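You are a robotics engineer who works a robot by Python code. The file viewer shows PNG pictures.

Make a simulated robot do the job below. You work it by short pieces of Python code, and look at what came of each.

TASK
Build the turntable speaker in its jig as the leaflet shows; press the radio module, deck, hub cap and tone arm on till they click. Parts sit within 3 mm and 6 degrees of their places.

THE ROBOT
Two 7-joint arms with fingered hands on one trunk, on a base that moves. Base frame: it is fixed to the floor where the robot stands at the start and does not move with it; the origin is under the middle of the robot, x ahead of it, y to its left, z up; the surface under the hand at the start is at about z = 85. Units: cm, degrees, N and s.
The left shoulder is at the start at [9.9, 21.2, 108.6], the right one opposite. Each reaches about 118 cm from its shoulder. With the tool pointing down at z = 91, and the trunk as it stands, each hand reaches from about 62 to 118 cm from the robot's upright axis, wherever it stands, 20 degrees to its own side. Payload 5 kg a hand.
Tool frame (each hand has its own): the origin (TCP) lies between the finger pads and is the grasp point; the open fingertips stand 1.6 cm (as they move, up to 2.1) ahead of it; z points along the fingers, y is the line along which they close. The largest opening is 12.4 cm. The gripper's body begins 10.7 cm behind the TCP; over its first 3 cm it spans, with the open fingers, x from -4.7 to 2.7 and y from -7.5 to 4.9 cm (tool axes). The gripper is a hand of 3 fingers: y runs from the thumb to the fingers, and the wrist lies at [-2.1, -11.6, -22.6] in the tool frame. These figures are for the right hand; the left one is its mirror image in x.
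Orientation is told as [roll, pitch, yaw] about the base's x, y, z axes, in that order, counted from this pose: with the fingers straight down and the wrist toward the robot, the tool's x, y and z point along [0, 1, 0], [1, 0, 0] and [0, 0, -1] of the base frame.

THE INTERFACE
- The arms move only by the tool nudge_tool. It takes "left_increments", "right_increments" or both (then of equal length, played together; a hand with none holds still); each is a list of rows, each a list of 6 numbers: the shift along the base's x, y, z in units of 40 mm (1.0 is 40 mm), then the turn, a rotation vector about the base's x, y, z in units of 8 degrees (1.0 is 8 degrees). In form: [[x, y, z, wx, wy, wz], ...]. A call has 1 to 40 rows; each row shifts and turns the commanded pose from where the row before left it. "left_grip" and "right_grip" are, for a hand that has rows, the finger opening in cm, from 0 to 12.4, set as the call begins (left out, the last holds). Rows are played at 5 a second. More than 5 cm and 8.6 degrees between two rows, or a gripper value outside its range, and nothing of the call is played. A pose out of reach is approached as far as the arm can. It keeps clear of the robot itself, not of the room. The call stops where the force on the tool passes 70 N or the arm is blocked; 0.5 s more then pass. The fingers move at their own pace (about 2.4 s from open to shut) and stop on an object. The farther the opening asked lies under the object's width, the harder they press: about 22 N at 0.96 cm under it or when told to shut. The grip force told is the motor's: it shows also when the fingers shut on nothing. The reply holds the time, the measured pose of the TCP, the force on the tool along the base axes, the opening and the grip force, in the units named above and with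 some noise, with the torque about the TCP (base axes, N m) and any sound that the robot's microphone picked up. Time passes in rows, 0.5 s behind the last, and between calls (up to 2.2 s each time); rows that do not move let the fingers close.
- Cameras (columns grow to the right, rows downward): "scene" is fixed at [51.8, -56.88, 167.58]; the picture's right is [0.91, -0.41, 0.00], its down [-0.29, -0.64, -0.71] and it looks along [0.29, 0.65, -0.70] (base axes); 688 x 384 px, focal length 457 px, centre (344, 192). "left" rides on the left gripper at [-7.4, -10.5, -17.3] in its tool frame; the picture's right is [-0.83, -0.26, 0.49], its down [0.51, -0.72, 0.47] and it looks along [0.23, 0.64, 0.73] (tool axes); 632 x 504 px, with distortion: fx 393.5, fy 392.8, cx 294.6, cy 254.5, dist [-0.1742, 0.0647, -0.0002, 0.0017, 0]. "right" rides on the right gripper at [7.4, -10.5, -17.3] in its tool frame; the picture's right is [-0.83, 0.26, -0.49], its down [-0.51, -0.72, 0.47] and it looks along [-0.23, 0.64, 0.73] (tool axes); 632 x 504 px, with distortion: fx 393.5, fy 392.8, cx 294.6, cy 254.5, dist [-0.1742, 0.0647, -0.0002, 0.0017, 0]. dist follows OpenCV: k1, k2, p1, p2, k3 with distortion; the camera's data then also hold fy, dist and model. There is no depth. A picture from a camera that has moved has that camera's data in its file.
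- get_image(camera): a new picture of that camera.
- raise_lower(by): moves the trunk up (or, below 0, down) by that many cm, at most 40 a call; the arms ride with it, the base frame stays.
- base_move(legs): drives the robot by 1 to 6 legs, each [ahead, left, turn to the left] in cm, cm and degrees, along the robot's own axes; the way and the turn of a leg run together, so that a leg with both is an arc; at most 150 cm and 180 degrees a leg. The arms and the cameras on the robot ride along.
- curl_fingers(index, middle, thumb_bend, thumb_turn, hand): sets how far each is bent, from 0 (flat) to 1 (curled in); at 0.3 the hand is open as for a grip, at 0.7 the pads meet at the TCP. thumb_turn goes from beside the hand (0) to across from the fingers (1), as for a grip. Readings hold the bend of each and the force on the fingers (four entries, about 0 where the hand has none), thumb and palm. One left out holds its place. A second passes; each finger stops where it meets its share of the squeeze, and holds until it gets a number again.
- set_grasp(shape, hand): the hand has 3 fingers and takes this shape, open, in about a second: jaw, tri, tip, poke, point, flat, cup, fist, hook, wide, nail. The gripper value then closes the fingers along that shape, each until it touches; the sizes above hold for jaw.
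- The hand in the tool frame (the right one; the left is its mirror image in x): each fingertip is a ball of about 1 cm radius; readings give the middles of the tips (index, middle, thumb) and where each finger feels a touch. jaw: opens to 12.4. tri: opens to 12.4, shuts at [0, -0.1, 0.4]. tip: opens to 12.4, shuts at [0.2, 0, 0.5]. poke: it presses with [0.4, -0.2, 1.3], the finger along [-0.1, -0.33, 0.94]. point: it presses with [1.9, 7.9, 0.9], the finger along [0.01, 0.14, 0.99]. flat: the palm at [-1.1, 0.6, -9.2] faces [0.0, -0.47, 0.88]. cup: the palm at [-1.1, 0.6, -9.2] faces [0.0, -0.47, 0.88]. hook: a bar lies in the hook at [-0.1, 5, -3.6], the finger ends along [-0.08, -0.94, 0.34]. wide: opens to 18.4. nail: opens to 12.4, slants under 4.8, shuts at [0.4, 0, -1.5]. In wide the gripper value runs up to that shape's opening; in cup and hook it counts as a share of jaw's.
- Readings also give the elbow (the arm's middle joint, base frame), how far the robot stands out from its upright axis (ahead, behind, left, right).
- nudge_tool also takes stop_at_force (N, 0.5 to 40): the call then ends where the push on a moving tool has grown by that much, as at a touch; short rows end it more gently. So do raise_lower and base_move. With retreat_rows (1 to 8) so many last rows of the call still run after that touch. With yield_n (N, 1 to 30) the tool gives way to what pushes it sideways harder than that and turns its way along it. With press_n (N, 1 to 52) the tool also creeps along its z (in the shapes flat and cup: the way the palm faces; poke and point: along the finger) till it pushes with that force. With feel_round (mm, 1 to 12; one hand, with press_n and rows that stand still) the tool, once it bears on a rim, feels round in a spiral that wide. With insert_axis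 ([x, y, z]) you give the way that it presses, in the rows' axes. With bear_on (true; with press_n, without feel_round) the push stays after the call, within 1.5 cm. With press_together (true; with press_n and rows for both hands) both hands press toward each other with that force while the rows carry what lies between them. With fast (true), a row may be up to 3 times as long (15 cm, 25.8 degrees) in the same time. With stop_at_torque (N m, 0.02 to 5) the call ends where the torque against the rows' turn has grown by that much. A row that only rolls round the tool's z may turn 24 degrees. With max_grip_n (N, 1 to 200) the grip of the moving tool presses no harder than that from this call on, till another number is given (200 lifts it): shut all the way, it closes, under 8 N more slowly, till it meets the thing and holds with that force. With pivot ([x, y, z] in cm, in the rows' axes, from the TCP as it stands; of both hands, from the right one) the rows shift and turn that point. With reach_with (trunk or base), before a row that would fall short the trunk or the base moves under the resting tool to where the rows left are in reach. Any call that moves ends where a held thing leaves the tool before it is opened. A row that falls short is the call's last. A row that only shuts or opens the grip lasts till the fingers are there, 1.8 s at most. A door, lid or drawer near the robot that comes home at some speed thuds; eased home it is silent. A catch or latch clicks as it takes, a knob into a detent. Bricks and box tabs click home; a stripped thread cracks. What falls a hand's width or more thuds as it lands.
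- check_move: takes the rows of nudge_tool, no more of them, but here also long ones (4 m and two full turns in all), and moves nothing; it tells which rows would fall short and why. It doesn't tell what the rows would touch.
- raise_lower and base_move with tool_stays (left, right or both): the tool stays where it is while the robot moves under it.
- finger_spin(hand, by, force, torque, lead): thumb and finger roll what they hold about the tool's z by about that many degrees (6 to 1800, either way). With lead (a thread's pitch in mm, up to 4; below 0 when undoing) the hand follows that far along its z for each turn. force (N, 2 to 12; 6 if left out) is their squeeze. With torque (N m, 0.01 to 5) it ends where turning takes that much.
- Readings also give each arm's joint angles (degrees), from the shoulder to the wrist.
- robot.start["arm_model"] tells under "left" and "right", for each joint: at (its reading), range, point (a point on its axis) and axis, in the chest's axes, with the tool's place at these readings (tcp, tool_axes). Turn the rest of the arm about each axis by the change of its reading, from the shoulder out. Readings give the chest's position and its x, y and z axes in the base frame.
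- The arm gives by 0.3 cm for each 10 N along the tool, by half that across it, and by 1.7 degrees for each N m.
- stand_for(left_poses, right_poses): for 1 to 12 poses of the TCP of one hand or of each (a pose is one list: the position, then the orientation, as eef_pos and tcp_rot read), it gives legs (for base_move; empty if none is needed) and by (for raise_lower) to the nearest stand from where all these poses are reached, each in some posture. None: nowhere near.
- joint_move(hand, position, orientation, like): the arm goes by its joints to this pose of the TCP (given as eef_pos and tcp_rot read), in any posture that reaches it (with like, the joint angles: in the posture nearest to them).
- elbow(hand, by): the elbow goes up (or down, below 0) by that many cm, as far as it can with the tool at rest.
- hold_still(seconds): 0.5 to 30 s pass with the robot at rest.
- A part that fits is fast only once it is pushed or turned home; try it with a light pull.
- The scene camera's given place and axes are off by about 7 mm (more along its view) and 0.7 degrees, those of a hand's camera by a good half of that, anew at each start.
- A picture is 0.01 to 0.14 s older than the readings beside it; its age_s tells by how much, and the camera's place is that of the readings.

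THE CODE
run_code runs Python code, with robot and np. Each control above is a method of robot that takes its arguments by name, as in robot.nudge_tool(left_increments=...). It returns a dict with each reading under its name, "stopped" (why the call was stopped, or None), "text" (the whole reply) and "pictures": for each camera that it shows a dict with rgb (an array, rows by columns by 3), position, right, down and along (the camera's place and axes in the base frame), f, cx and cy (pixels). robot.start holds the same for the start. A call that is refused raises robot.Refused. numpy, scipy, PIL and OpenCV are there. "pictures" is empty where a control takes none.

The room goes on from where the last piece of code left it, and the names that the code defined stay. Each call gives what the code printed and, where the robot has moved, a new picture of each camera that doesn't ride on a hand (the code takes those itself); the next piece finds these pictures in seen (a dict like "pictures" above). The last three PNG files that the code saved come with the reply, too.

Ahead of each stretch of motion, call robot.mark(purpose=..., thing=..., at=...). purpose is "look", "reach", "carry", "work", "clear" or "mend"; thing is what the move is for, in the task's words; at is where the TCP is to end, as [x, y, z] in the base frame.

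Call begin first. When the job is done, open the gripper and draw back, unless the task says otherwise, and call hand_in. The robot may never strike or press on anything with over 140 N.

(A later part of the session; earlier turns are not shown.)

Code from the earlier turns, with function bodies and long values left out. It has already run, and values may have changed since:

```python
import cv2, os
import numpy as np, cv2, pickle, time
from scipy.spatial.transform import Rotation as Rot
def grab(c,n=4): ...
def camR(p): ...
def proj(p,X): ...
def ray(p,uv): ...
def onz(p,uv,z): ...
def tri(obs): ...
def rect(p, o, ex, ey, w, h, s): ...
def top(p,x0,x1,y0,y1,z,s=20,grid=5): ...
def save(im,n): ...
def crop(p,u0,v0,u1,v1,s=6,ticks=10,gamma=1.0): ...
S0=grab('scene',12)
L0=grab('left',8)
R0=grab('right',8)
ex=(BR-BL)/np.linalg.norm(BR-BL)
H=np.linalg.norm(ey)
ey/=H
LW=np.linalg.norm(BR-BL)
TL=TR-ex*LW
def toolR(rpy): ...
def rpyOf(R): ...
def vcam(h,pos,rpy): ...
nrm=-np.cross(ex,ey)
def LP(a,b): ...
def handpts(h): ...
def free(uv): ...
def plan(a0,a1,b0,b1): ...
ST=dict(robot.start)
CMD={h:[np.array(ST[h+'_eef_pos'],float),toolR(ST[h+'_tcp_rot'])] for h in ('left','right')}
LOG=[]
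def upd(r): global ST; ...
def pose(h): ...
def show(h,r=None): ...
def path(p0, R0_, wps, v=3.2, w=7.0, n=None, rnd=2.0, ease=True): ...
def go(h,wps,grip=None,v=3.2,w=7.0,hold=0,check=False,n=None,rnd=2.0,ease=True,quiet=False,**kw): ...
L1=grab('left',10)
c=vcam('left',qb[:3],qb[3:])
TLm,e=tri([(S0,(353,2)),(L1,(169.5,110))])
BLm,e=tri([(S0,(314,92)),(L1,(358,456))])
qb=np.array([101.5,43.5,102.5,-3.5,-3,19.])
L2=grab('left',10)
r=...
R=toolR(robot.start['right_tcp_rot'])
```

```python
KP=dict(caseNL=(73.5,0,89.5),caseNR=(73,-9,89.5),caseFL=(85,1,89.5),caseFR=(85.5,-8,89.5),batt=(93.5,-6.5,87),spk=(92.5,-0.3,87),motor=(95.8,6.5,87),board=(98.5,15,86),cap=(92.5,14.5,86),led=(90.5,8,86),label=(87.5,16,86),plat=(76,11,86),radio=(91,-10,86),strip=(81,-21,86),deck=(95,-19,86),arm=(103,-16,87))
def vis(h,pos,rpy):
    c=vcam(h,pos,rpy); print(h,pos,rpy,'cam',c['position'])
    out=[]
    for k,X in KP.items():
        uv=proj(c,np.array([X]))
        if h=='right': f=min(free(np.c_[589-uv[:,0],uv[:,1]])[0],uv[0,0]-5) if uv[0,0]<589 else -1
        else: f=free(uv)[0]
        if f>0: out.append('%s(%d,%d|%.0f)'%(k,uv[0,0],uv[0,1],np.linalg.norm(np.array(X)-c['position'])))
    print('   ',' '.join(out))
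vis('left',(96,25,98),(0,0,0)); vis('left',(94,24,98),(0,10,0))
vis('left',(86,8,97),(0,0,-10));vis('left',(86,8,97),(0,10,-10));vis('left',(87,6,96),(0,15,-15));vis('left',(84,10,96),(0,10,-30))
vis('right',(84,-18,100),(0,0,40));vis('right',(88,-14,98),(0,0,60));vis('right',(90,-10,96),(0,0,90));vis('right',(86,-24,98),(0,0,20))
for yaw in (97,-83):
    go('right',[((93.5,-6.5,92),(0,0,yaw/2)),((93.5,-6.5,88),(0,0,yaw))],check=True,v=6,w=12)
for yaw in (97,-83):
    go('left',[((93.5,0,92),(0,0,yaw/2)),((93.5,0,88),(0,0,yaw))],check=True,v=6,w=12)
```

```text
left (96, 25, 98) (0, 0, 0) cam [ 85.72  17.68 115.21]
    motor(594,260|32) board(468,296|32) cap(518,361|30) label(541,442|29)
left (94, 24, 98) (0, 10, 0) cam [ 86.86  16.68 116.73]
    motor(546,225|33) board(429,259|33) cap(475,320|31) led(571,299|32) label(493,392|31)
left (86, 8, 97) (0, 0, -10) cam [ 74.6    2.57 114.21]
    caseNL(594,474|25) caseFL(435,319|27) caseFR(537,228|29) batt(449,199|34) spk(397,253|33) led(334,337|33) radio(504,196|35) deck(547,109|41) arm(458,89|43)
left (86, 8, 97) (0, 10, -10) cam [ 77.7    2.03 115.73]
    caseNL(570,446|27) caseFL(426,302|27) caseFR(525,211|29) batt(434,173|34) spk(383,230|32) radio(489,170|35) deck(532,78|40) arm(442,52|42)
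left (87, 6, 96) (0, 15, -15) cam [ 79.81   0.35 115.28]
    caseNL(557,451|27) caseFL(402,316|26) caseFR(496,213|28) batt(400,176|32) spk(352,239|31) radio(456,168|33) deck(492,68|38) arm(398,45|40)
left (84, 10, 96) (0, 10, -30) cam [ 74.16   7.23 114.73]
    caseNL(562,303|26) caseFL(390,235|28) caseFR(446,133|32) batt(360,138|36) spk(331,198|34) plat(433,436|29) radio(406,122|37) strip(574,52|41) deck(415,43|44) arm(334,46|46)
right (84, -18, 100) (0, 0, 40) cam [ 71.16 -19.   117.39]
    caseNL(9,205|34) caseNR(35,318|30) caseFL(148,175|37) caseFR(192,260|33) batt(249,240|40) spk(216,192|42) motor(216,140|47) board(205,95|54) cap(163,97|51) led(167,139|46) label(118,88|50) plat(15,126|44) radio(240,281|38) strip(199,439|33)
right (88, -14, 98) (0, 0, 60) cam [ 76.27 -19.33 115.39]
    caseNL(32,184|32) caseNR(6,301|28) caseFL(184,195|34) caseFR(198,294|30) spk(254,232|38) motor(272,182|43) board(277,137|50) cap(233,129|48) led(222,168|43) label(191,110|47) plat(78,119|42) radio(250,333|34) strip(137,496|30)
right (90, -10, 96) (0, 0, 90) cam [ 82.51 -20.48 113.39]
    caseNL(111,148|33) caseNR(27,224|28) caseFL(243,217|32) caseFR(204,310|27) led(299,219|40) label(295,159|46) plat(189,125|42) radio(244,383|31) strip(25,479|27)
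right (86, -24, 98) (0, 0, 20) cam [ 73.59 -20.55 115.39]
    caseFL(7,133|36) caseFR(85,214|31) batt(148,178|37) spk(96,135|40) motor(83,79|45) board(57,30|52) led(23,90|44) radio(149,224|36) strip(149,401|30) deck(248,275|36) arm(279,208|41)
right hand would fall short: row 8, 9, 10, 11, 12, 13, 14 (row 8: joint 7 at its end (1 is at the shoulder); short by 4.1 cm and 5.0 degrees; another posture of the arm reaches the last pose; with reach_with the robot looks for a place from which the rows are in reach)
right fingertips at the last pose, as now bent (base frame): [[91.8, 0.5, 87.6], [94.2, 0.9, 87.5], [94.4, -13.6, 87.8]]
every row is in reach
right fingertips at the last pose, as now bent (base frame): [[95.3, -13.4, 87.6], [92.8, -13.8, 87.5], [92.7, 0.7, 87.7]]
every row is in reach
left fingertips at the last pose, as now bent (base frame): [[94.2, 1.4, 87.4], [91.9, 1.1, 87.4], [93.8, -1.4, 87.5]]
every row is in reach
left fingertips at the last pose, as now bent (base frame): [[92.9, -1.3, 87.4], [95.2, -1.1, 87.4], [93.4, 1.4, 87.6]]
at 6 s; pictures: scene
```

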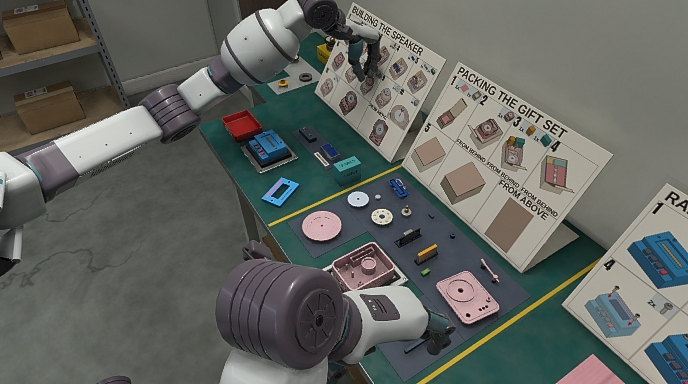

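```python
def go2(lw,rw,lg=None,rg=None,v=3.2,w=7.0,hold=0,check=False,**kw):
    a,_,_=path(*CMD['left'],lw,v,w); b,_,_=path(*CMD['right'],rw,v,w)
    n=max(len(a),len(b))
    a,pl,Rl=path(*CMD['left'],lw,v,w,n); b,pr,Rr=path(*CMD['right'],rw,v,w,n)
    a+=[[0]*6]*hold; b+=[[0]*6]*hold
    if check: print(robot.check_move(left_increments=a,right_increments=b)['text']); return
    k=dict(left_increments=a,right_increments=b)
    if lg is not None: k['left_grip']=lg
    if rg is not None: k['right_grip']=rg
    r=upd(robot.nudge_tool(**k,**kw))
    if r['stopped']: CMD['left']=list(pose('left')); CMD['right']=list(pose('right'))
    else: CMD['left']=[pl,Rl]; CMD['right']=[pr,Rr]
    show('left'); show('right'); return r
PICS={}
def snap(name,c,n=3):
    p=grab(c,n); p['st']=dict(ST); PICS[name]=p; return p
for n_,p_,s_ in (('S0',S0,robot.start),('L0',L0,robot.start),('R0',R0,robot.start),('L1',L1,LOG[0]),('L2',L2,LOG[1])):
    p_['st']={k:v for k,v in s_.items() if k!='pictures'}; PICS[n_]=p_
robot.mark(purpose='reach',thing='battery and speaker board',at=[94,24,98])
go2([((96,33,101),(0,5,8)),((94,23.5,98),(0,10,0))],[((86,-24,98),(0,0,20))],rg=4.0,hold=1)
L3=snap('L3','left'); R3=snap('R3','right'); S3=snap('S3','scene')
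save(crop(L3,0,0,632,504,2,50),'a.png'); save(crop(R3,0,0,632,504,2,50),'b.png')
a=robot.get_image(camera='left')['pictures']['left']['rgb'].astype(float); b=robot.get_image(camera='left')['pictures']['left']['rgb'].astype(float); print(np.std(a-b))
```

```text
t 8.4 left pos [94.17, 23.54, 97.99] rot [0.0, 10.0, -0.1] F [0.3, 0.6, 0.6] T [-0.04, 0.02, 0.01] w 0.67 g 0.1 stop None
    left joints allow a turn about the tool's z of: [90.0, -110.0] | right joints allow a turn about the tool's z of: [190.0, -10.0]
t 8.4 right pos [86.06, -23.98, 98.03] rot [0.1, -0.1, 19.9] F [-0.3, 0.8, 0.6] T [0.0, 0.02, -0.01] w 4.05 g 0.1 stop None
    left joints allow a turn about the tool's z of: [90.0, -110.0] | right joints allow a turn about the tool's z of: [190.0, -10.0]
2.5541390060475555
at 8 s; pictures: scene, a.png, b.png
```

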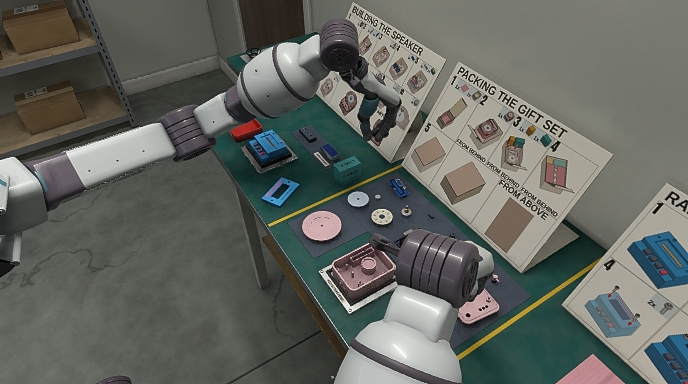

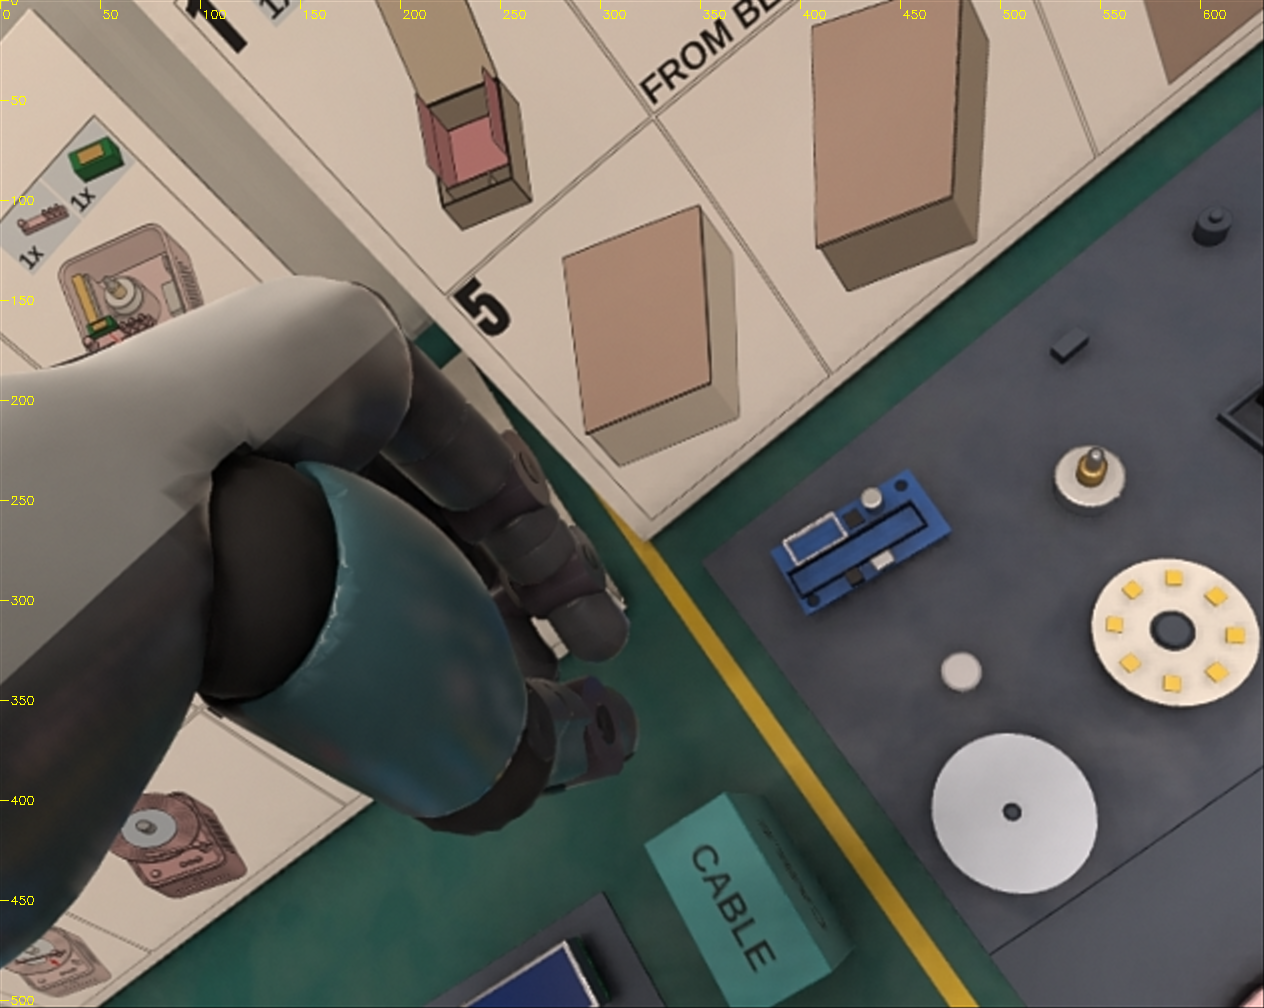

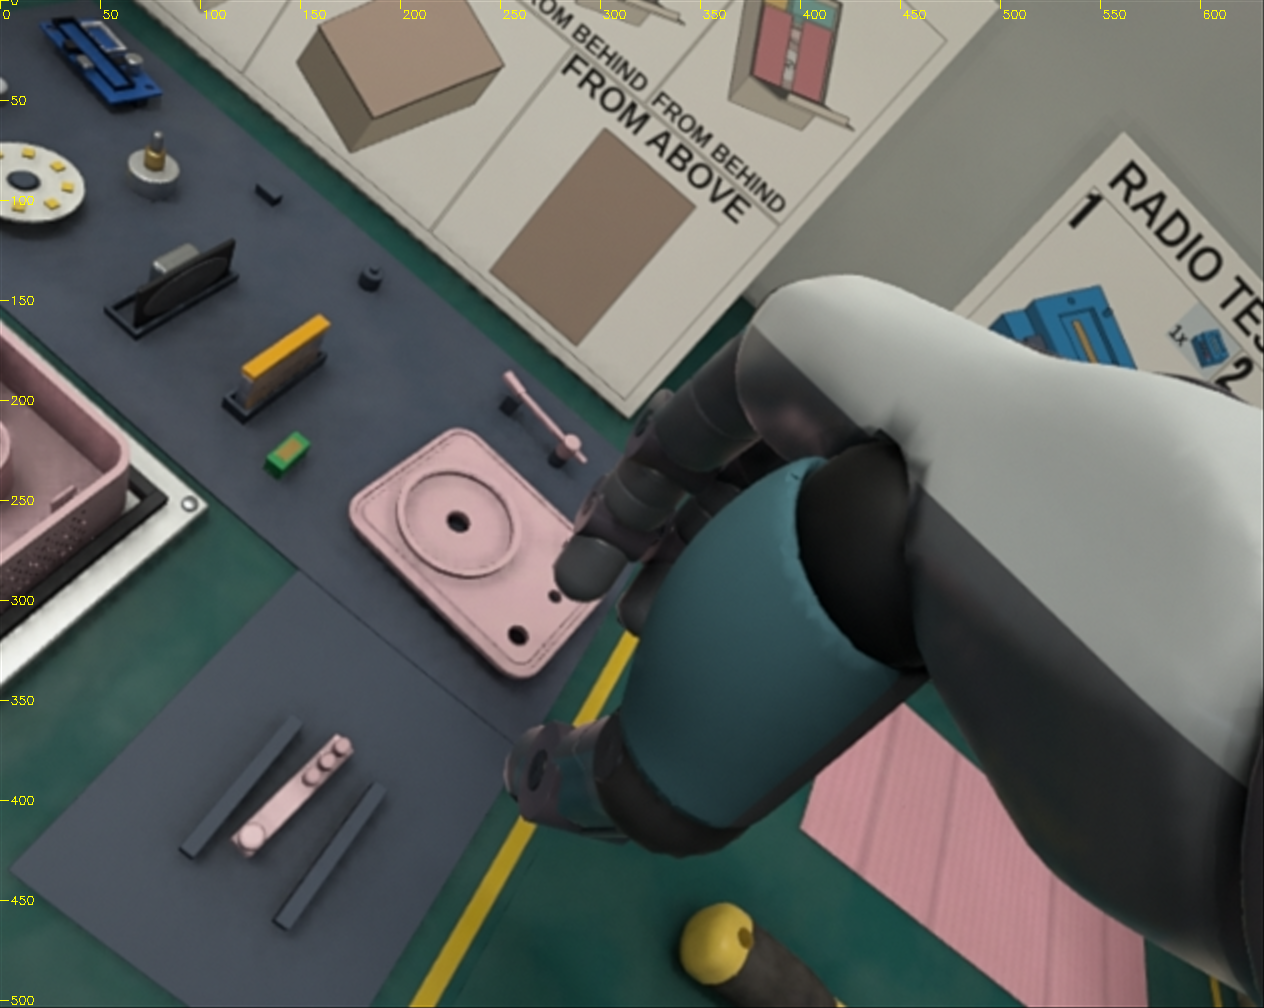

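```python
robot.mark(purpose='reach',thing='battery',at=[84,7,96])
vis('left',(84,7,95.5),(0,10,-28))
go('left',[((84,7,95.5),(0,10,-28))],grip=2.5,hold=1)
L4=snap('L4','left',8); R4=snap('R4','right',4); S4=snap('S4','scene',6)
save(crop(L4,0,0,632,504,2,50),'a.png'); save(crop(L4,330,130,620,400,5,10),'b.png'); save(crop(S4,250,100,420,290,6,10),'c.png')
```

```text
left (84, 7, 95.5) (0, 10, -28) cam [ 74.26   3.89 114.23]
    caseNL(539,354|25) caseFL(368,270|27) caseFR(432,163|30) batt(346,161|35) spk(314,223|33) plat(402,476|29) radio(395,144|36) strip(571,79|38) deck(409,60|42) arm(326,60|44)
t 10.6 left pos [84.15, 7.14, 95.4] rot [0.2, 9.8, -28.2] F [0.1, 0.4, 0.7] T [-0.01, -0.01, -0.03] w 2.52 g 0.0 stop None
    left joints allow a turn about the tool's z of: [110.0, -150.0]
at 11 s; pictures: scene, a.png, b.png, c.png
```

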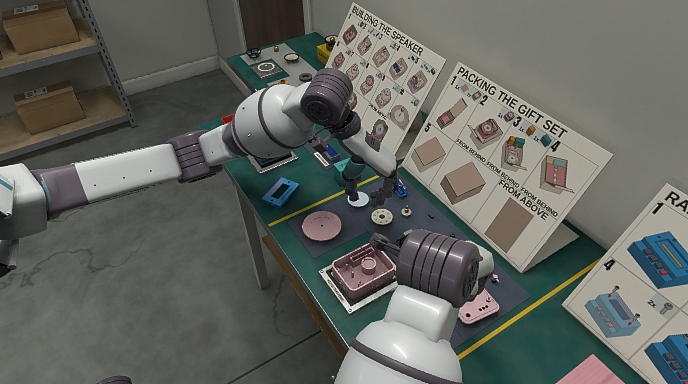

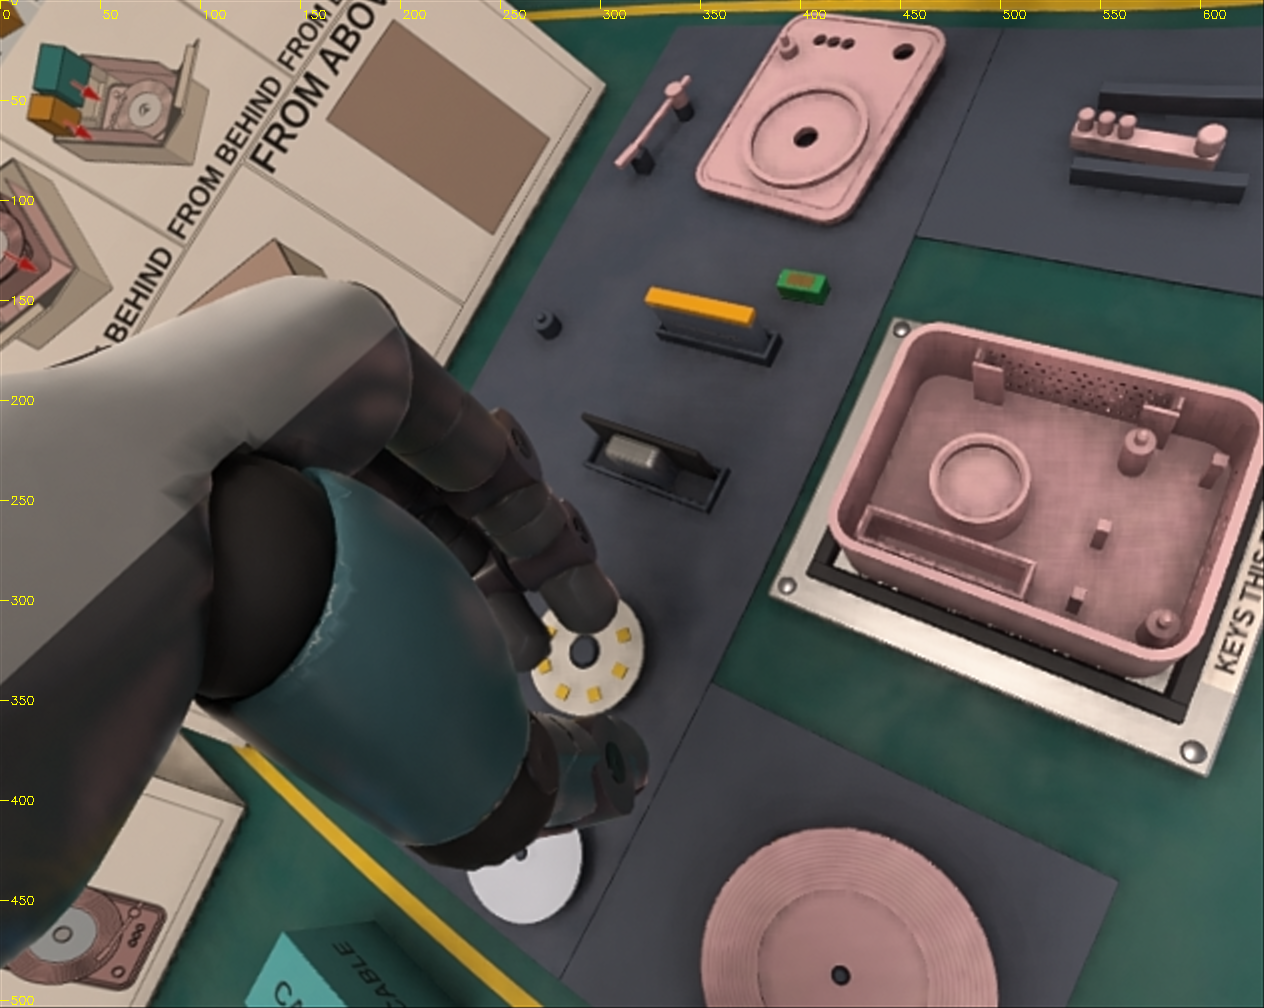

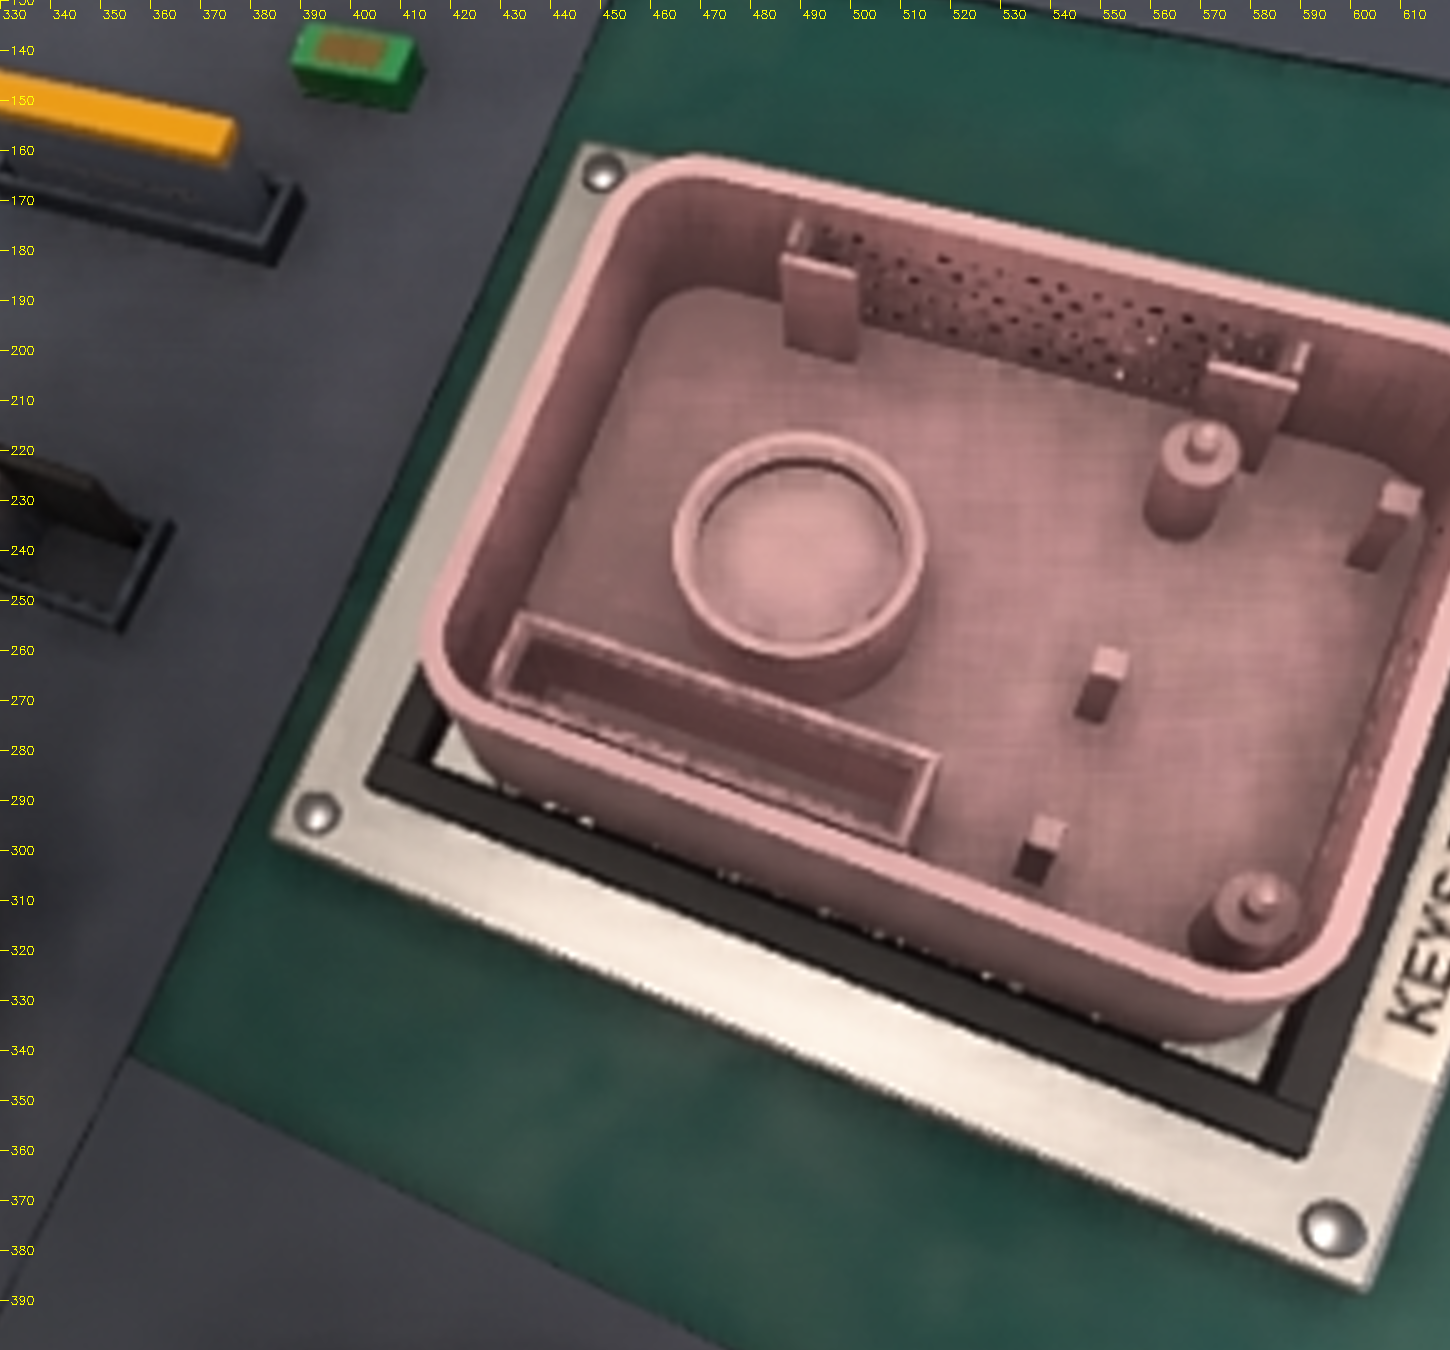

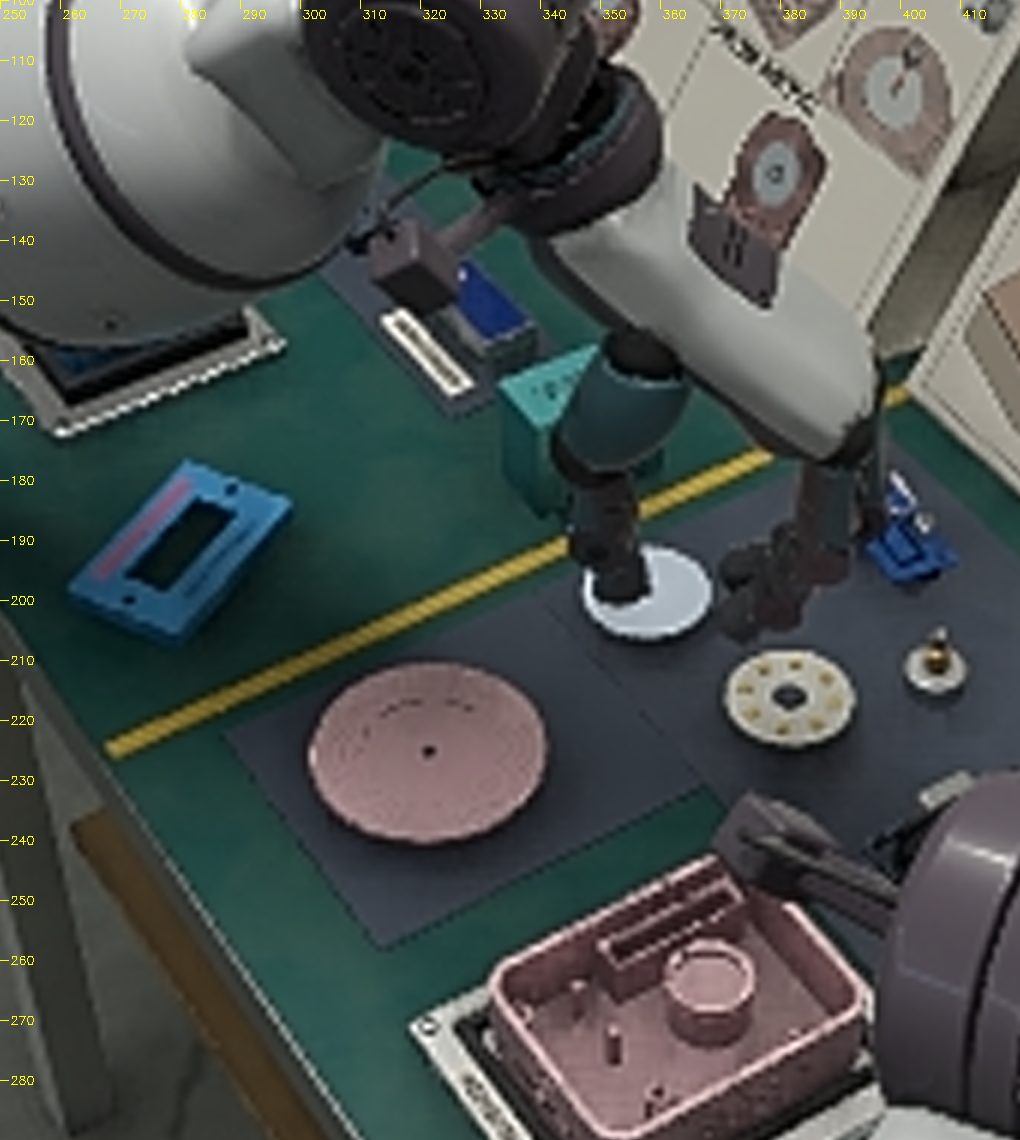

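```python
from scipy.optimize import least_squares
from scipy import ndimage as ndi
DEL={c:np.zeros(6) for c in ('scene','left','right')}
def cal(p,d=None):
    d=DEL[p['name']] if d is None else d
    src=p.get('raw',p)
    R=camR(src); q=dict(p); q['raw']=src
    q['position']=np.asarray(src['position'])+R.T@d[:3]
    R2=Rot.from_rotvec(np.radians(d[3:])).as_matrix()@R
    q['right'],q['down'],q['along']=R2
    return q
def C(n): return cal(PICS[n])
# plane of packing leaflet
A,e=tri([(S0,(522.5,272.5)),(R0,(216.5,121)),(R3,(314,209)),(L4,(303,44))]); print(A,e)
B,e=tri([(S0,(402,165)),(L0,(423,193)),(L3,(323,270))]); print(B,e)
Tt,e=tri([(S0,(458,62)),(L0,(292,11))]); print(Tt,e)
ex2=(A-B)/np.linalg.norm(A-B); ey2=B-Tt; ey2-=ex2*(ex2@ey2); H2=np.linalg.norm(ey2); ey2/=H2; W2=np.linalg.norm(A-B)
print(ex2,ey2,H2,W2)
def handmask(p):
    m=np.ones(p['rgb'].shape[:2],np.uint8)
    if p['name']=='scene': return m
    poly=np.array([(0,175),(150,128),(205,135),(270,200),(320,290),(335,400),(380,504),(0,504)])
    if p['name']=='right': poly=np.c_[580-poly[:,0],poly[:,1]]; poly[0,0]=632; poly[-1,0]=632
    cv2.fillPoly(m,[poly.astype(np.int32)],0); return m
def rectg(p,o,ex,ey,w,h,s):
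    cc,rr=np.meshgrid(np.arange(int(w*s)),np.arange(int(h*s)))
    X=np.asarray(o,float)+cc[...,None]/s*np.asarray(ex,float)+rr[...,None]/s*np.asarray(ey,float)
    uv=proj(p,X).astype(np.float32)
    g=cv2.remap(p['rgbf'].mean(2).astype(np.float32),uv[...,0],uv[...,1],cv2.INTER_CUBIC)
    m=cv2.remap(handmask(p),uv[...,0],uv[...,1],cv2.INTER_NEAREST)
    D=X-p['position']; ang=(D@camR(p)[2])/np.linalg.norm(D,axis=-1)
    m[ang<0.62]=0
    return g,m
def planetracks(names,o,ex,ey,w,h,s=12,half=1.6,srch=1.6,blur=1.3,thr=0.9,q=0.03):
    G={}
    for n in names:
        g,m=rectg(C(n),o,ex,ey,w,h,s); G[n]=(cv2.GaussianBlur(g,(0,0),blur),cv2.erode(m,np.ones((int(2*half*s)+3,)*2,np.uint8),borderValue=0))
    hp=int(half*s); sp=int(srch*s); tracks=[]; used=np.ones(G[names[0]][0].shape,np.uint8)
    for ref in names:
        g,m=G[ref]; mm=(m*used).copy(); mm[:hp+sp]=0; mm[-hp-sp-1:]=0; mm[:,:hp+sp]=0; mm[:,-hp-sp-1:]=0
        if mm.sum()==0: continue
        cs=cv2.goodFeaturesToTrack(g,60,q,int(2.2*s),mask=mm,blockSize=int(half*s))
        if cs is None: continue
        for c in cs[:,0].astype(int):
            T=g[c[1]-hp:c[1]+hp+1,c[0]-hp:c[0]+hp+1]
            if T.std()<6: continue
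            tr={ref:proj(C(ref),o+ex*c[0]/s+ey*c[1]/s)}
            for n in names:
                if n==ref or not G[n][1][c[1],c[0]]: continue
                W=G[n][0][c[1]-hp-sp:c[1]+hp+sp+1,c[0]-hp-sp:c[0]+hp+sp+1]
                r=cv2.matchTemplate(W,T,cv2.TM_CCOEFF_NORMED); _,mx,_,(i,j)=cv2.minMaxLoc(r)
                if mx<thr or min(i,j)==0 or max(i,j)==2*sp: continue
                pt=r[j-1:j+2,i-1:i+2]; gx=(pt[1,2]-pt[1,0])/2; gy=(pt[2,1]-pt[0,1])/2
                Hs=np.array([[pt[1,2]+pt[1,0]-2*pt[1,1],(pt[2,2]+pt[0,0]-pt[0,2]-pt[2,0])/4],[0,pt[2,1]+pt[0,1]-2*pt[1,1]]]); Hs[1,0]=Hs[0,1]
                ev=np.linalg.eigvalsh(Hs)
                if ev[1]>-2e-3: continue
                d=-np.linalg.solve(Hs,[gx,gy])
                tr[n]=proj(C(n),o+ex*(c[0]+i-sp+d[0])/s+ey*(c[1]+j-sp+d[1])/s)
            if len(tr)>1: tracks.append(tr); cv2.circle(used,(int(c[0]),int(c[1])),int(2*s),0,-1)
    return tracks
T1=planetracks(['L2','L1','L0','L3','L4','S0'],TL-ex*3-ey*3,ex,ey,LW+6,H+6)
T2=planetracks(['L3','L4','R3','L0','R0','S0'],Tt-ex2*3-ey2*3,ex2,ey2,W2+6,H2+6)
from collections import Counter
for T in (T1,T2): print(len(T),Counter(n for t in T for n in t))
```

```text
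[110.91 -18.58  84.4 ] [array([-4.3,  1.6]), array([ 2.1, -0.2]), array([ 6.9, -0.8]), array([-2.8,  4.2])]
[103.93  22.86  85.07] [array([-3.2,  1.7]), array([-1.2, -0.6]), array([-1.9, -8.9])]
[119.3   25.3  111.62] [array([-0.1,  0.5]), array([-0.8, -0.6])]
[ 0.17 -0.99 -0.02] [-0.5  -0.07 -0.86] 30.780837144510112 42.03483068296111
56 Counter({'S0': 43, 'L0': 39, 'L2': 34, 'L1': 15, 'L3': 2})
58 Counter({'S0': 53, 'L0': 32, 'R3': 21, 'L3': 18, 'L4': 18, 'R0': 15})
at 11 s; pictures: none, as the robot has not moved
```

```python
def blob(n,uv,r,kind='dark'):
    p=PICS[n]; im=p['rgbf']; uv=np.array(uv,float)
    if kind=='dark': g=-im.mean(2)
    elif kind=='bright': g=im.mean(2)
    elif kind=='yellow': g=(im[...,0]+im[...,1])/2-im[...,2]
    for it in range(3):
        s=4; k=np.arange(-int(r*s),int(r*s)+1)/s; cc,rr=np.meshgrid(uv[0]+k,uv[1]+k)
        w=cv2.remap(g.astype(np.float32),cc.astype(np.float32),rr.astype(np.float32),cv2.INTER_CUBIC)
        d=np.hypot(cc-uv[0],rr-uv[1]); bg=np.median(w[(d>r*.8)&(d<=r)]); pk=w[d<r*.7].max()
        m=np.clip((w-bg)/(pk-bg)-0.35,0,0.3)*(d<=r)
        lab,nl=ndi.label(m>0); 
        if nl>1: m=m*(lab==1+np.argmax(ndi.sum(m*np.exp(-(d/r*2)**2),lab,range(1,nl+1))))
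        uv=np.array([(m*cc).sum(),(m*rr).sum()])/m.sum()
    return uv
MAN={}
MAN['label']={n:blob(n,uv,r) for n,uv,r in [('S0',(358,199),4),('L0',(543,243.5),6),('L3',(506,406),9)]}
MAN['plat']={n:blob(n,uv,r) for n,uv,r in [('S0',(321.6,225.4),4),('L4',(420,487),9)]}
MAN['led']={n:blob(n,uv,r) for n,uv,r in [('S0',(381.7,216.3),4.5),('L0',(585.4,193.7),11),('L3',(586,315),16),('R3',(12,90),11),('L4',(292,325.5),12)]}
MAN['deckc']={n:blob(n,uv,r) for n,uv,r in [('S0',(460.3,290.3),5),('R0',(168,163.3),8),('R3',(229,260),10),('L4',(402.7,68.5),10)]}
MAN['deckk']={n:blob(n,uv,r) for n,uv,r in [('S0',(468,315),4.5),('R0',(196.6,192.3),6.5),('R3',(259,317.5),9),('L4',(451.7,25.5),8)]}
def corner(n,uv,w=4):
    g=PICS[n]['rgbf'].mean(2).astype(np.float32)
    return cv2.cornerSubPix(g,np.array([[uv]],np.float32),(w,w),(-1,-1),(3,30,0.01))[0,0].astype(float)
MAN['scrFR']={'R0':np.array([82.6,174.6]),'R3':np.array([94.7,251.7]),'L4':np.array([450.6,164.4]),'S0':np.array([404.6,278.6])}
MAN['scrNL']={'L4':np.array([596.4,375.8]),'S4':np.array([321.5,271.2])}
MAN['matA']={'L4':np.array([558.3,440.5]),'S4':np.array([313.8,258])}
MAN['matB']={'L0':np.array([441.3,197.6]),'L3':np.array([351.5,282.5])}
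MAN['matC']={'L0':np.array([540.2,286.5]),'L3':np.array([494.5,477]),'L4':np.array([279,488.5])}
MAN['matD']={'R0':np.array([70.3,282.4]),'R3':np.array([5.5,436.5])}
MAN['matE']={'R0':np.array([122.6,187.6]),'R3':np.array([149.5,285]),'L4':np.array([457.8,118])}
MAN['shaft']={'L0':np.array([558.6,149.6]),'L3':np.array([547.7,227.3]),'R0':np.array([23,55.2]),'R3':np.array([78.7,67.7])}
def BA(tracks,wts=None,prior=(0.45,0.45),verbose=True,extra=None):
    cams=['scene','left','right']
    X0=np.array([tri([(C(n),uv) for n,uv in t.items()])[0] for t in tracks])
    names=sorted({n for t in tracks for n in t})
    idx={n:[i for i,t in enumerate(tracks) if n in t] for n in names}
    obs={n:np.array([tracks[i][n] for i in idx[n]]) for n in names}
    def pts(cs):
        A=np.zeros((len(tracks),3,3)); b=np.zeros((len(tracks),3))
        for n in names:
            d=ray(cs[n],obs[n]); w=1/np.sum((X0[idx[n]]-cs[n]['position'])**2,1)
            M=(np.eye(3)-d[:,:,None]*d[:,None,:])*w[:,None,None]; A[idx[n]]+=M; b[idx[n]]+=M@cs[n]['position']
        return np.linalg.solve(A,b[...,None])[...,0]
    def res(x,full=False):
        D={c:x[6*i:6*i+6] for i,c in enumerate(cams)}
        cs={n:cal(PICS[n],D[PICS[n]['name']]) for n in names}
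        X=pts(cs); rs={n:proj(cs[n],X[idx[n]])-obs[n] for n in names}
        if full: return X,rs
        pr=np.r_[x[:6]/0.9,x[6:]/0.45]*0.3
        ex_=extra(D) if extra else []
        return np.r_[np.concatenate([rs[n].ravel() for n in names]),pr,ex_]
    r=least_squares(res,np.concatenate([DEL[c] for c in cams]),loss='soft_l1',f_scale=0.4)
    for i,c in enumerate(cams): DEL[c]=r.x[6*i:6*i+6]
    X,rs=res(r.x,True)
    sd=np.sqrt(np.diag(np.linalg.inv(r.jac.T@r.jac)))*0.3
    if verbose:
        for i,c in enumerate(cams): print(c,DEL[c],sd[6*i:6*i+6])
        for n in names: print(n,len(idx[n]),'med',np.median(np.linalg.norm(rs[n],axis=1)).round(2),'mean',rs[n].mean(0))
    err=np.zeros(len(tracks))
    for n in names: err[idx[n]]=np.maximum(err[idx[n]],np.linalg.norm(rs[n],axis=1))
    return X,err
tr=list(MAN.values())+T1+T2
X,err=BA(tr)
for k,x,e in zip(MAN,X,err): print(k,x,round(e,2))
print(np.sort(err)[-20:])
```

```text
scene [ 0.44 -1.17 -0.54  0.54  0.94 -0.56] [0.31 0.2  0.25 0.1  0.16 0.1 ]
left [ 0.04 -0.44 -0.65 -0.07 -0.22 -0.65] [0.1  0.11 0.1  0.04 0.03 0.05]
right [ 1.24  0.22 -1.18 -0.11  0.13  0.54] [0.14 0.09 0.08 0.09 0.07 0.05]
L0 76 med 0.12 mean [0.01 0.  ]
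L1 15 med 0.07 mean [-0.03 -0.06]
L2 34 med 0.08 mean [0.02 0.03]
L3 25 med 0.13 mean [-0.06 -0.02]
L4 27 med 0.05 mean [ 0.02 -0.01]
R0 21 med 0.14 mean [-0.05 -0.02]
R3 28 med 0.1 mean [0.05 0.01]
S0 102 med 0.17 mean [-0.    0.01]
S4 2 med 0.16 mean [-0.14 -0.01]
label [86.2  14.95 87.38] 0.29
plat [74.69 10.64 87.39] 0.01
led [88.85  7.24 87.43] 1.19
deckc [ 94.28 -17.67  87.07] 0.17
deckk [ 92.14 -23.28  87.5 ] 0.32
scrFR [ 85.34 -10.2   86.7 ] 0.22
scrNL [69.97 -1.08 86.76] 0.02
matA [69.8   3.39 86.16] 0.3
matB [100.21  20.63  86.38] 0.46
matC [82.43 18.   86.25] 0.57
matD [ 72.75 -17.28  85.99] 0.33
matE [ 87.35 -14.92  85.95] 0.48
shaft [94.86  6.2  89.33] 0.26
[0.4  0.41 0.41 0.45 0.46 0.48 0.48 0.49 0.51 0.56 0.57 0.58 0.6  0.6  0.62 0.65 0.69 0.71 0.84 1.19]
at 11 s; pictures: none, as the robot has not moved
```

```python
L4b=snap('L4b','left',8); R3b=snap('R3b','right',8)
print(L4['position'],L4b['position'],L4['along'].tolist(),L4b['along'].tolist(),R3['position'],R4['position'],R3b['position'])
print(cv2.phaseCorrelate(L4['rgbf'].mean(2)[130:400,350:630],L4b['rgbf'].mean(2)[130:400,350:630]))
print(cv2.phaseCorrelate(R3['rgbf'].mean(2)[30:400,0:230],R3b['rgbf'].mean(2)[30:400,0:230]))
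MT={'left':np.array([-7.4,-10.5,-17.3]),'right':np.array([7.4,-10.5,-17.3])}
MR={}
for h in ('left','right'):
    Ms=[camR(p)@toolR(p['st'][h+'_tcp_rot']) for p in PICS.values() if p['name']==h]
    U,S_,Vt=np.linalg.svd(np.mean(Ms,0)); MR[h]=U@Vt
    print(h,np.round(MR[h],4).tolist())
    for n,p in PICS.items():
        if p['name']==h:
            R=MR[h].T@camR(p); R=R.T
            print(n,p['position']-R@MT[h],rpyOf(R),p['st'][h+'_eef_pos'],p['st'][h+'_tcp_rot'])
def toolOf(p):
    p=p.get('raw',p); h=p['name']; R=(MR[h].T@camR(p)).T
    return np.asarray(p['position'])-R@MT[h],R
def sph(c,X,r,n=60):
    d=np.asarray(X)-c['position']; L=np.linalg.norm(d); d/=L
    a=np.cross(d,[0.3,0.5,0.8]); a/=np.linalg.norm(a); b=np.cross(d,a); t=np.linspace(0,2*np.pi,n)
    return X-d*r*r/L+np.sqrt(1-(r/L)**2)*r*(np.outer(np.cos(t),a)+np.outer(np.sin(t),b))
def over(c,box,s,curves,gamma=1.0,ticks=10):
    im=crop(c,*box,s,ticks,gamma)
    for cv,col in curves:
        uv=(proj(c,np.array(cv))-box[:2])*s if np.array(cv).shape[-1]==3 else (np.array(cv)-box[:2])*s
        if len(uv)==1: cv2.drawMarker(im,tuple(np.round(uv[0]).astype(int).tolist()),col,cv2.MARKER_CROSS,8)
        else: cv2.polylines(im,[np.round(uv*16).astype(np.int32)],False,col,1,cv2.LINE_AA,4)
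    return im
def tips(p,h=None):
    h=h or p['name']; t,R=toolOf(p); return t+np.array(p['st'][h+'_fingertips'])@R.T
ims=[]
for n,box in (('L4',(230,260,340,410)),('L3',(230,260,340,410)),('L0',(205,160,315,310)),('R3',(240,250,350,400)),('R0',(280,160,390,310))):
    p=PICS[n]; cs=[]
    for X in tips(p):
        cs.append((proj(p,sph(p,X,1.0)),(255,0,0))); cs.append((proj(C(n),sph(C(n),X,1.0)),(0,255,0)))
    ims.append(over(p,box,3.5,cs,0.6))
save(np.hstack(ims),'a.png')
```

```text
[ 74.2    4.07 114.12] [ 74.2    4.07 114.12] [0.5586, -0.0326, -0.8288] [0.5586, -0.0326, -0.8288] [ 73.53 -20.55 115.39] [ 73.53 -20.55 115.38] [ 73.53 -20.55 115.38]
((0.0008673454591701102, 0.0006267344829211652), 0.9966051845393553)
((0.12227210543311173, 0.8131505713362799), 1.0275382447136774)
left [[-0.8299, -0.2623, 0.4924], [0.5076, -0.7212, 0.4714], [0.2315, 0.6411, 0.7317]]
L0 [ 76.52  37.32 113.93] [-0.08 -0.02  0.01] [76.29, 37.28, 114.03] [0.0, 0.0, 0.1]
L1 [ 97.06  64.54 102.42] [-5.   -6.17 15.81] [97.14, 64.48, 102.48] [-5.0, -6.2, 15.8]
L2 [101.62  43.65 102.5 ] [-3.5  -3.11 18.88] [101.61, 43.57, 102.4] [-3.5, -3.1, 18.9]
L3 [94.2  23.56 97.86] [-0.01 10.06 -0.12] [94.17, 23.54, 97.99] [0.0, 10.0, -0.1]
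L4 [84.27  7.16 95.32] [  0.26   9.77 -28.14] [84.15, 7.14, 95.4] [0.2, 9.8, -28.2]
L4b [84.27  7.16 95.32] [  0.26   9.77 -28.14] [84.15, 7.14, 95.4] [0.2, 9.8, -28.2]
right [[-0.83, 0.2623, -0.4922], [-0.5071, -0.7223, 0.4703], [-0.2321, 0.64, 0.7325]]
R0 [ 66.79 -33.06 110.25] [-0.09 -0.11 -0.07] [66.74, -33.11, 110.13] [0.0, 0.0, 0.0]
R3 [ 85.93 -23.88  98.08] [ 0.13 -0.06 19.94] [86.06, -23.98, 98.03] [0.1, -0.1, 19.9]
R4 [ 85.93 -23.89  98.08] [ 0.13 -0.06 19.91] [86.06, -23.99, 98.01] [0.1, -0.1, 19.9]
R3b [ 85.93 -23.89  98.08] [ 0.13 -0.06 19.91] [86.06, -23.99, 98.01] [0.1, -0.1, 19.9]
at 11 s; pictures: a.png
```

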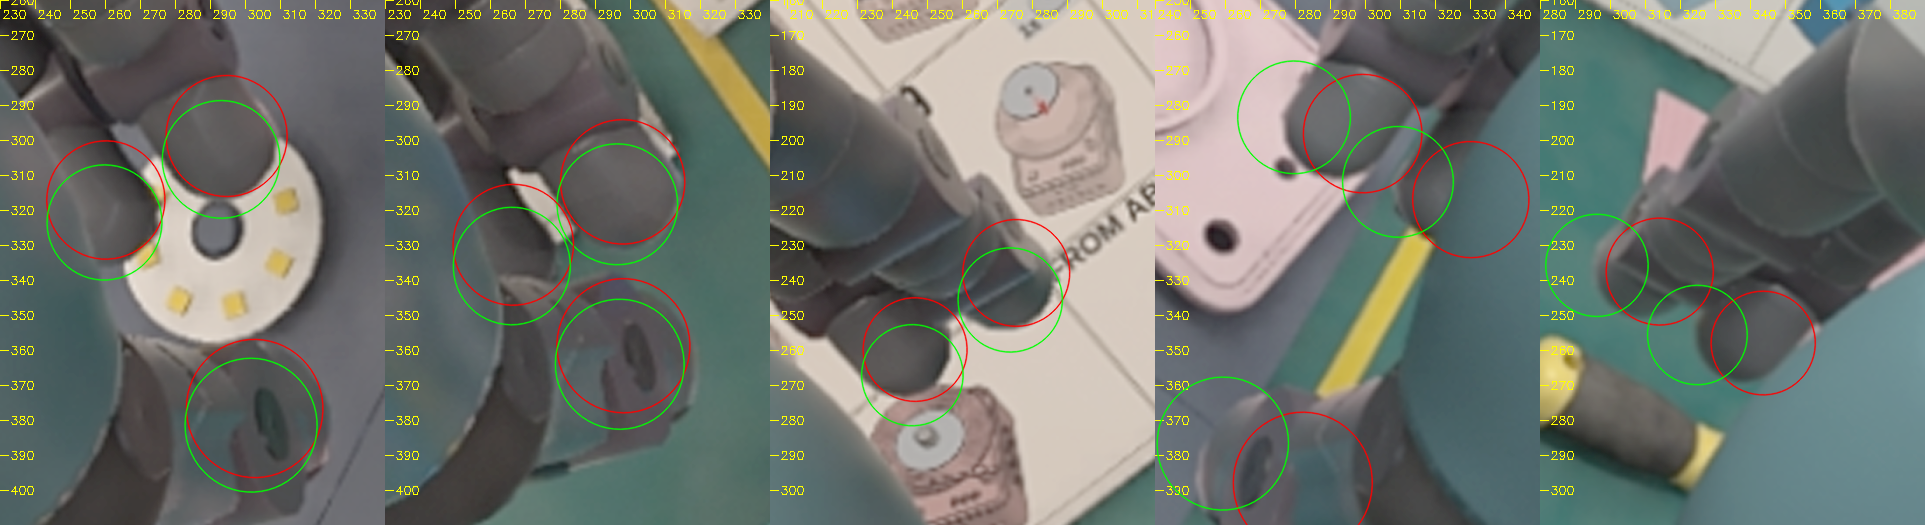

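```python
def samp(im,uv):
    uv=np.asarray(uv,np.float32); sh=uv.shape[:-1]
    a=uv.reshape(-1,2); out=[ndi.map_coordinates(im[...,k],[a[:,1],a[:,0]],order=3,mode='nearest',prefilter=False) for k in range(im.shape[2])]
    return np.stack(out,-1).reshape(sh+(-1,))
def coef(p):
    p=p.get('raw',p)
    if 'co' not in p: p['co']=np.stack([ndi.spline_filter(ndi.gaussian_filter(p['rgbf'][...,k].astype(float),0.5)) for k in range(3)],-1)
    return p['co']
def edges(p,uv,nn,rng=3,pol=None,sig=None):
    # search along normals; pol: colour weight vector (signed gradient) or None for magnitude
    k=np.arange(-rng-0.5,rng+0.51,0.125); tt=np.stack([-nn[:,1],nn[:,0]],-1)
    pr=np.mean([samp(coef(p),uv[:,None]+tt[:,None]*a+nn[:,None]*k[None,:,None]) for a in (-0.7,0,0.7)],0)
    g=(pr[:,8:]-pr[:,:-8]); kk=k[4:-4]
    g=np.linalg.norm(g,axis=-1) if pol is None else g@np.array(pol,float)
    gw=g*np.exp(-0.5*(kk/(sig or rng))**2)
    j=np.argmax(gw,1); ii=np.arange(len(j))
    for it in range(12):
        jl=np.maximum(j-1,0); jr=np.minimum(j+1,len(kk)-1)
        j=np.where(g[ii,jl]>g[ii,j],jl,np.where(g[ii,jr]>g[ii,j],jr,j))
    ok=(j>0)&(j<len(kk)-1)&(uv[:,0]>2)&(uv[:,1]>2)&(uv[:,0]<p['rgb'].shape[1]-3)&(uv[:,1]<p['rgb'].shape[0]-3)
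    return uv+nn*kk[j][:,None],g[ii,j]*ok
def arcfit(n,c0,r0,a0,a1,fixr=False):
    p=PICS[n]; x=np.r_[c0,r0].astype(float); a=np.radians(np.linspace(a0,a1,40)); nn=np.c_[np.cos(a),np.sin(a)]
    for it in range(3):
        e,w=edges(p,x[:2]+nn*x[2],nn,3); m=w>3
        x=least_squares(lambda x:np.r_[np.linalg.norm(e[m]-x[:2],axis=1)-x[2],(x[2]-r0)*(100 if fixr else 0)],x,loss='cauchy',f_scale=0.3).x
    return x
TIPOBS=[]
for n,k,c0,a0,a1 in (('L3',0,(296.5,313.5),-10,150),('L4',0,(292,300),-10,150),('L0',0,(271,239.5),20,140),('L0',1,(242.5,258),0,150),('R3b',0,(293.5,284),40,200),('R0',1,(339,254.5),40,190),('L1',0,(296.5,313.5),-10,150),('L2',0,(296.5,313.5),-10,150)):
    p=PICS[n]; X=tips(p)[k]; L=np.linalg.norm(X-p['position']); x=arcfit(n,c0,393/L*0.95,a0,a1)
    x2=arcfit(n,c0,393/L*0.95,a0,a1,True)
    print(n,k,x,x[2]*L/393,x2,'pred',proj(p,X),x2[:2]-proj(p,X))
    TIPOBS.append((n,k,x2[:2]))
```

```text
L3 0 [296.6  314.15  16.66] 0.9467022832303942 [296.6  314.07  16.72] pred [297.76 311.75] [-1.16  2.32]
L4 0 [292.41 300.69  16.41] 0.9548373829039503 [292.47 300.81  16.33] pred [294.6  298.67] [-2.14  2.14]
L0 0 [271.1  238.76  15.48] 1.0165257052360845 [271.49 239.83  14.47] pred [275.22 237.85] [-3.74  1.99]
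L0 1 [242.23 259.04  14.31] 0.9711641257489019 [242.37 259.39  14.  ] pred [246.35 259.73] [-3.98 -0.34]
R3b 0 [291.6  285.93  15.03] 0.8911256124702264 [292.39 284.97  16.02] pred [299.18 287.99] [-6.79 -3.03]
R0 1 [337.91 255.51  13.49] 0.9158569841255421 [338.16 254.94  14.  ] pred [343.59 257.87] [-5.43 -2.93]
L1 0 [297.06 314.    17.12] 0.9730257628122334 [297.2  314.46  16.72] pred [297.76 311.75] [-0.57  2.71]
L2 0 [296.78 313.99  16.93] 0.9620326888803953 [296.86 314.27  16.72] pred [297.76 311.75] [-0.9   2.51]
at 11 s; pictures: none, as the robot has not moved
```

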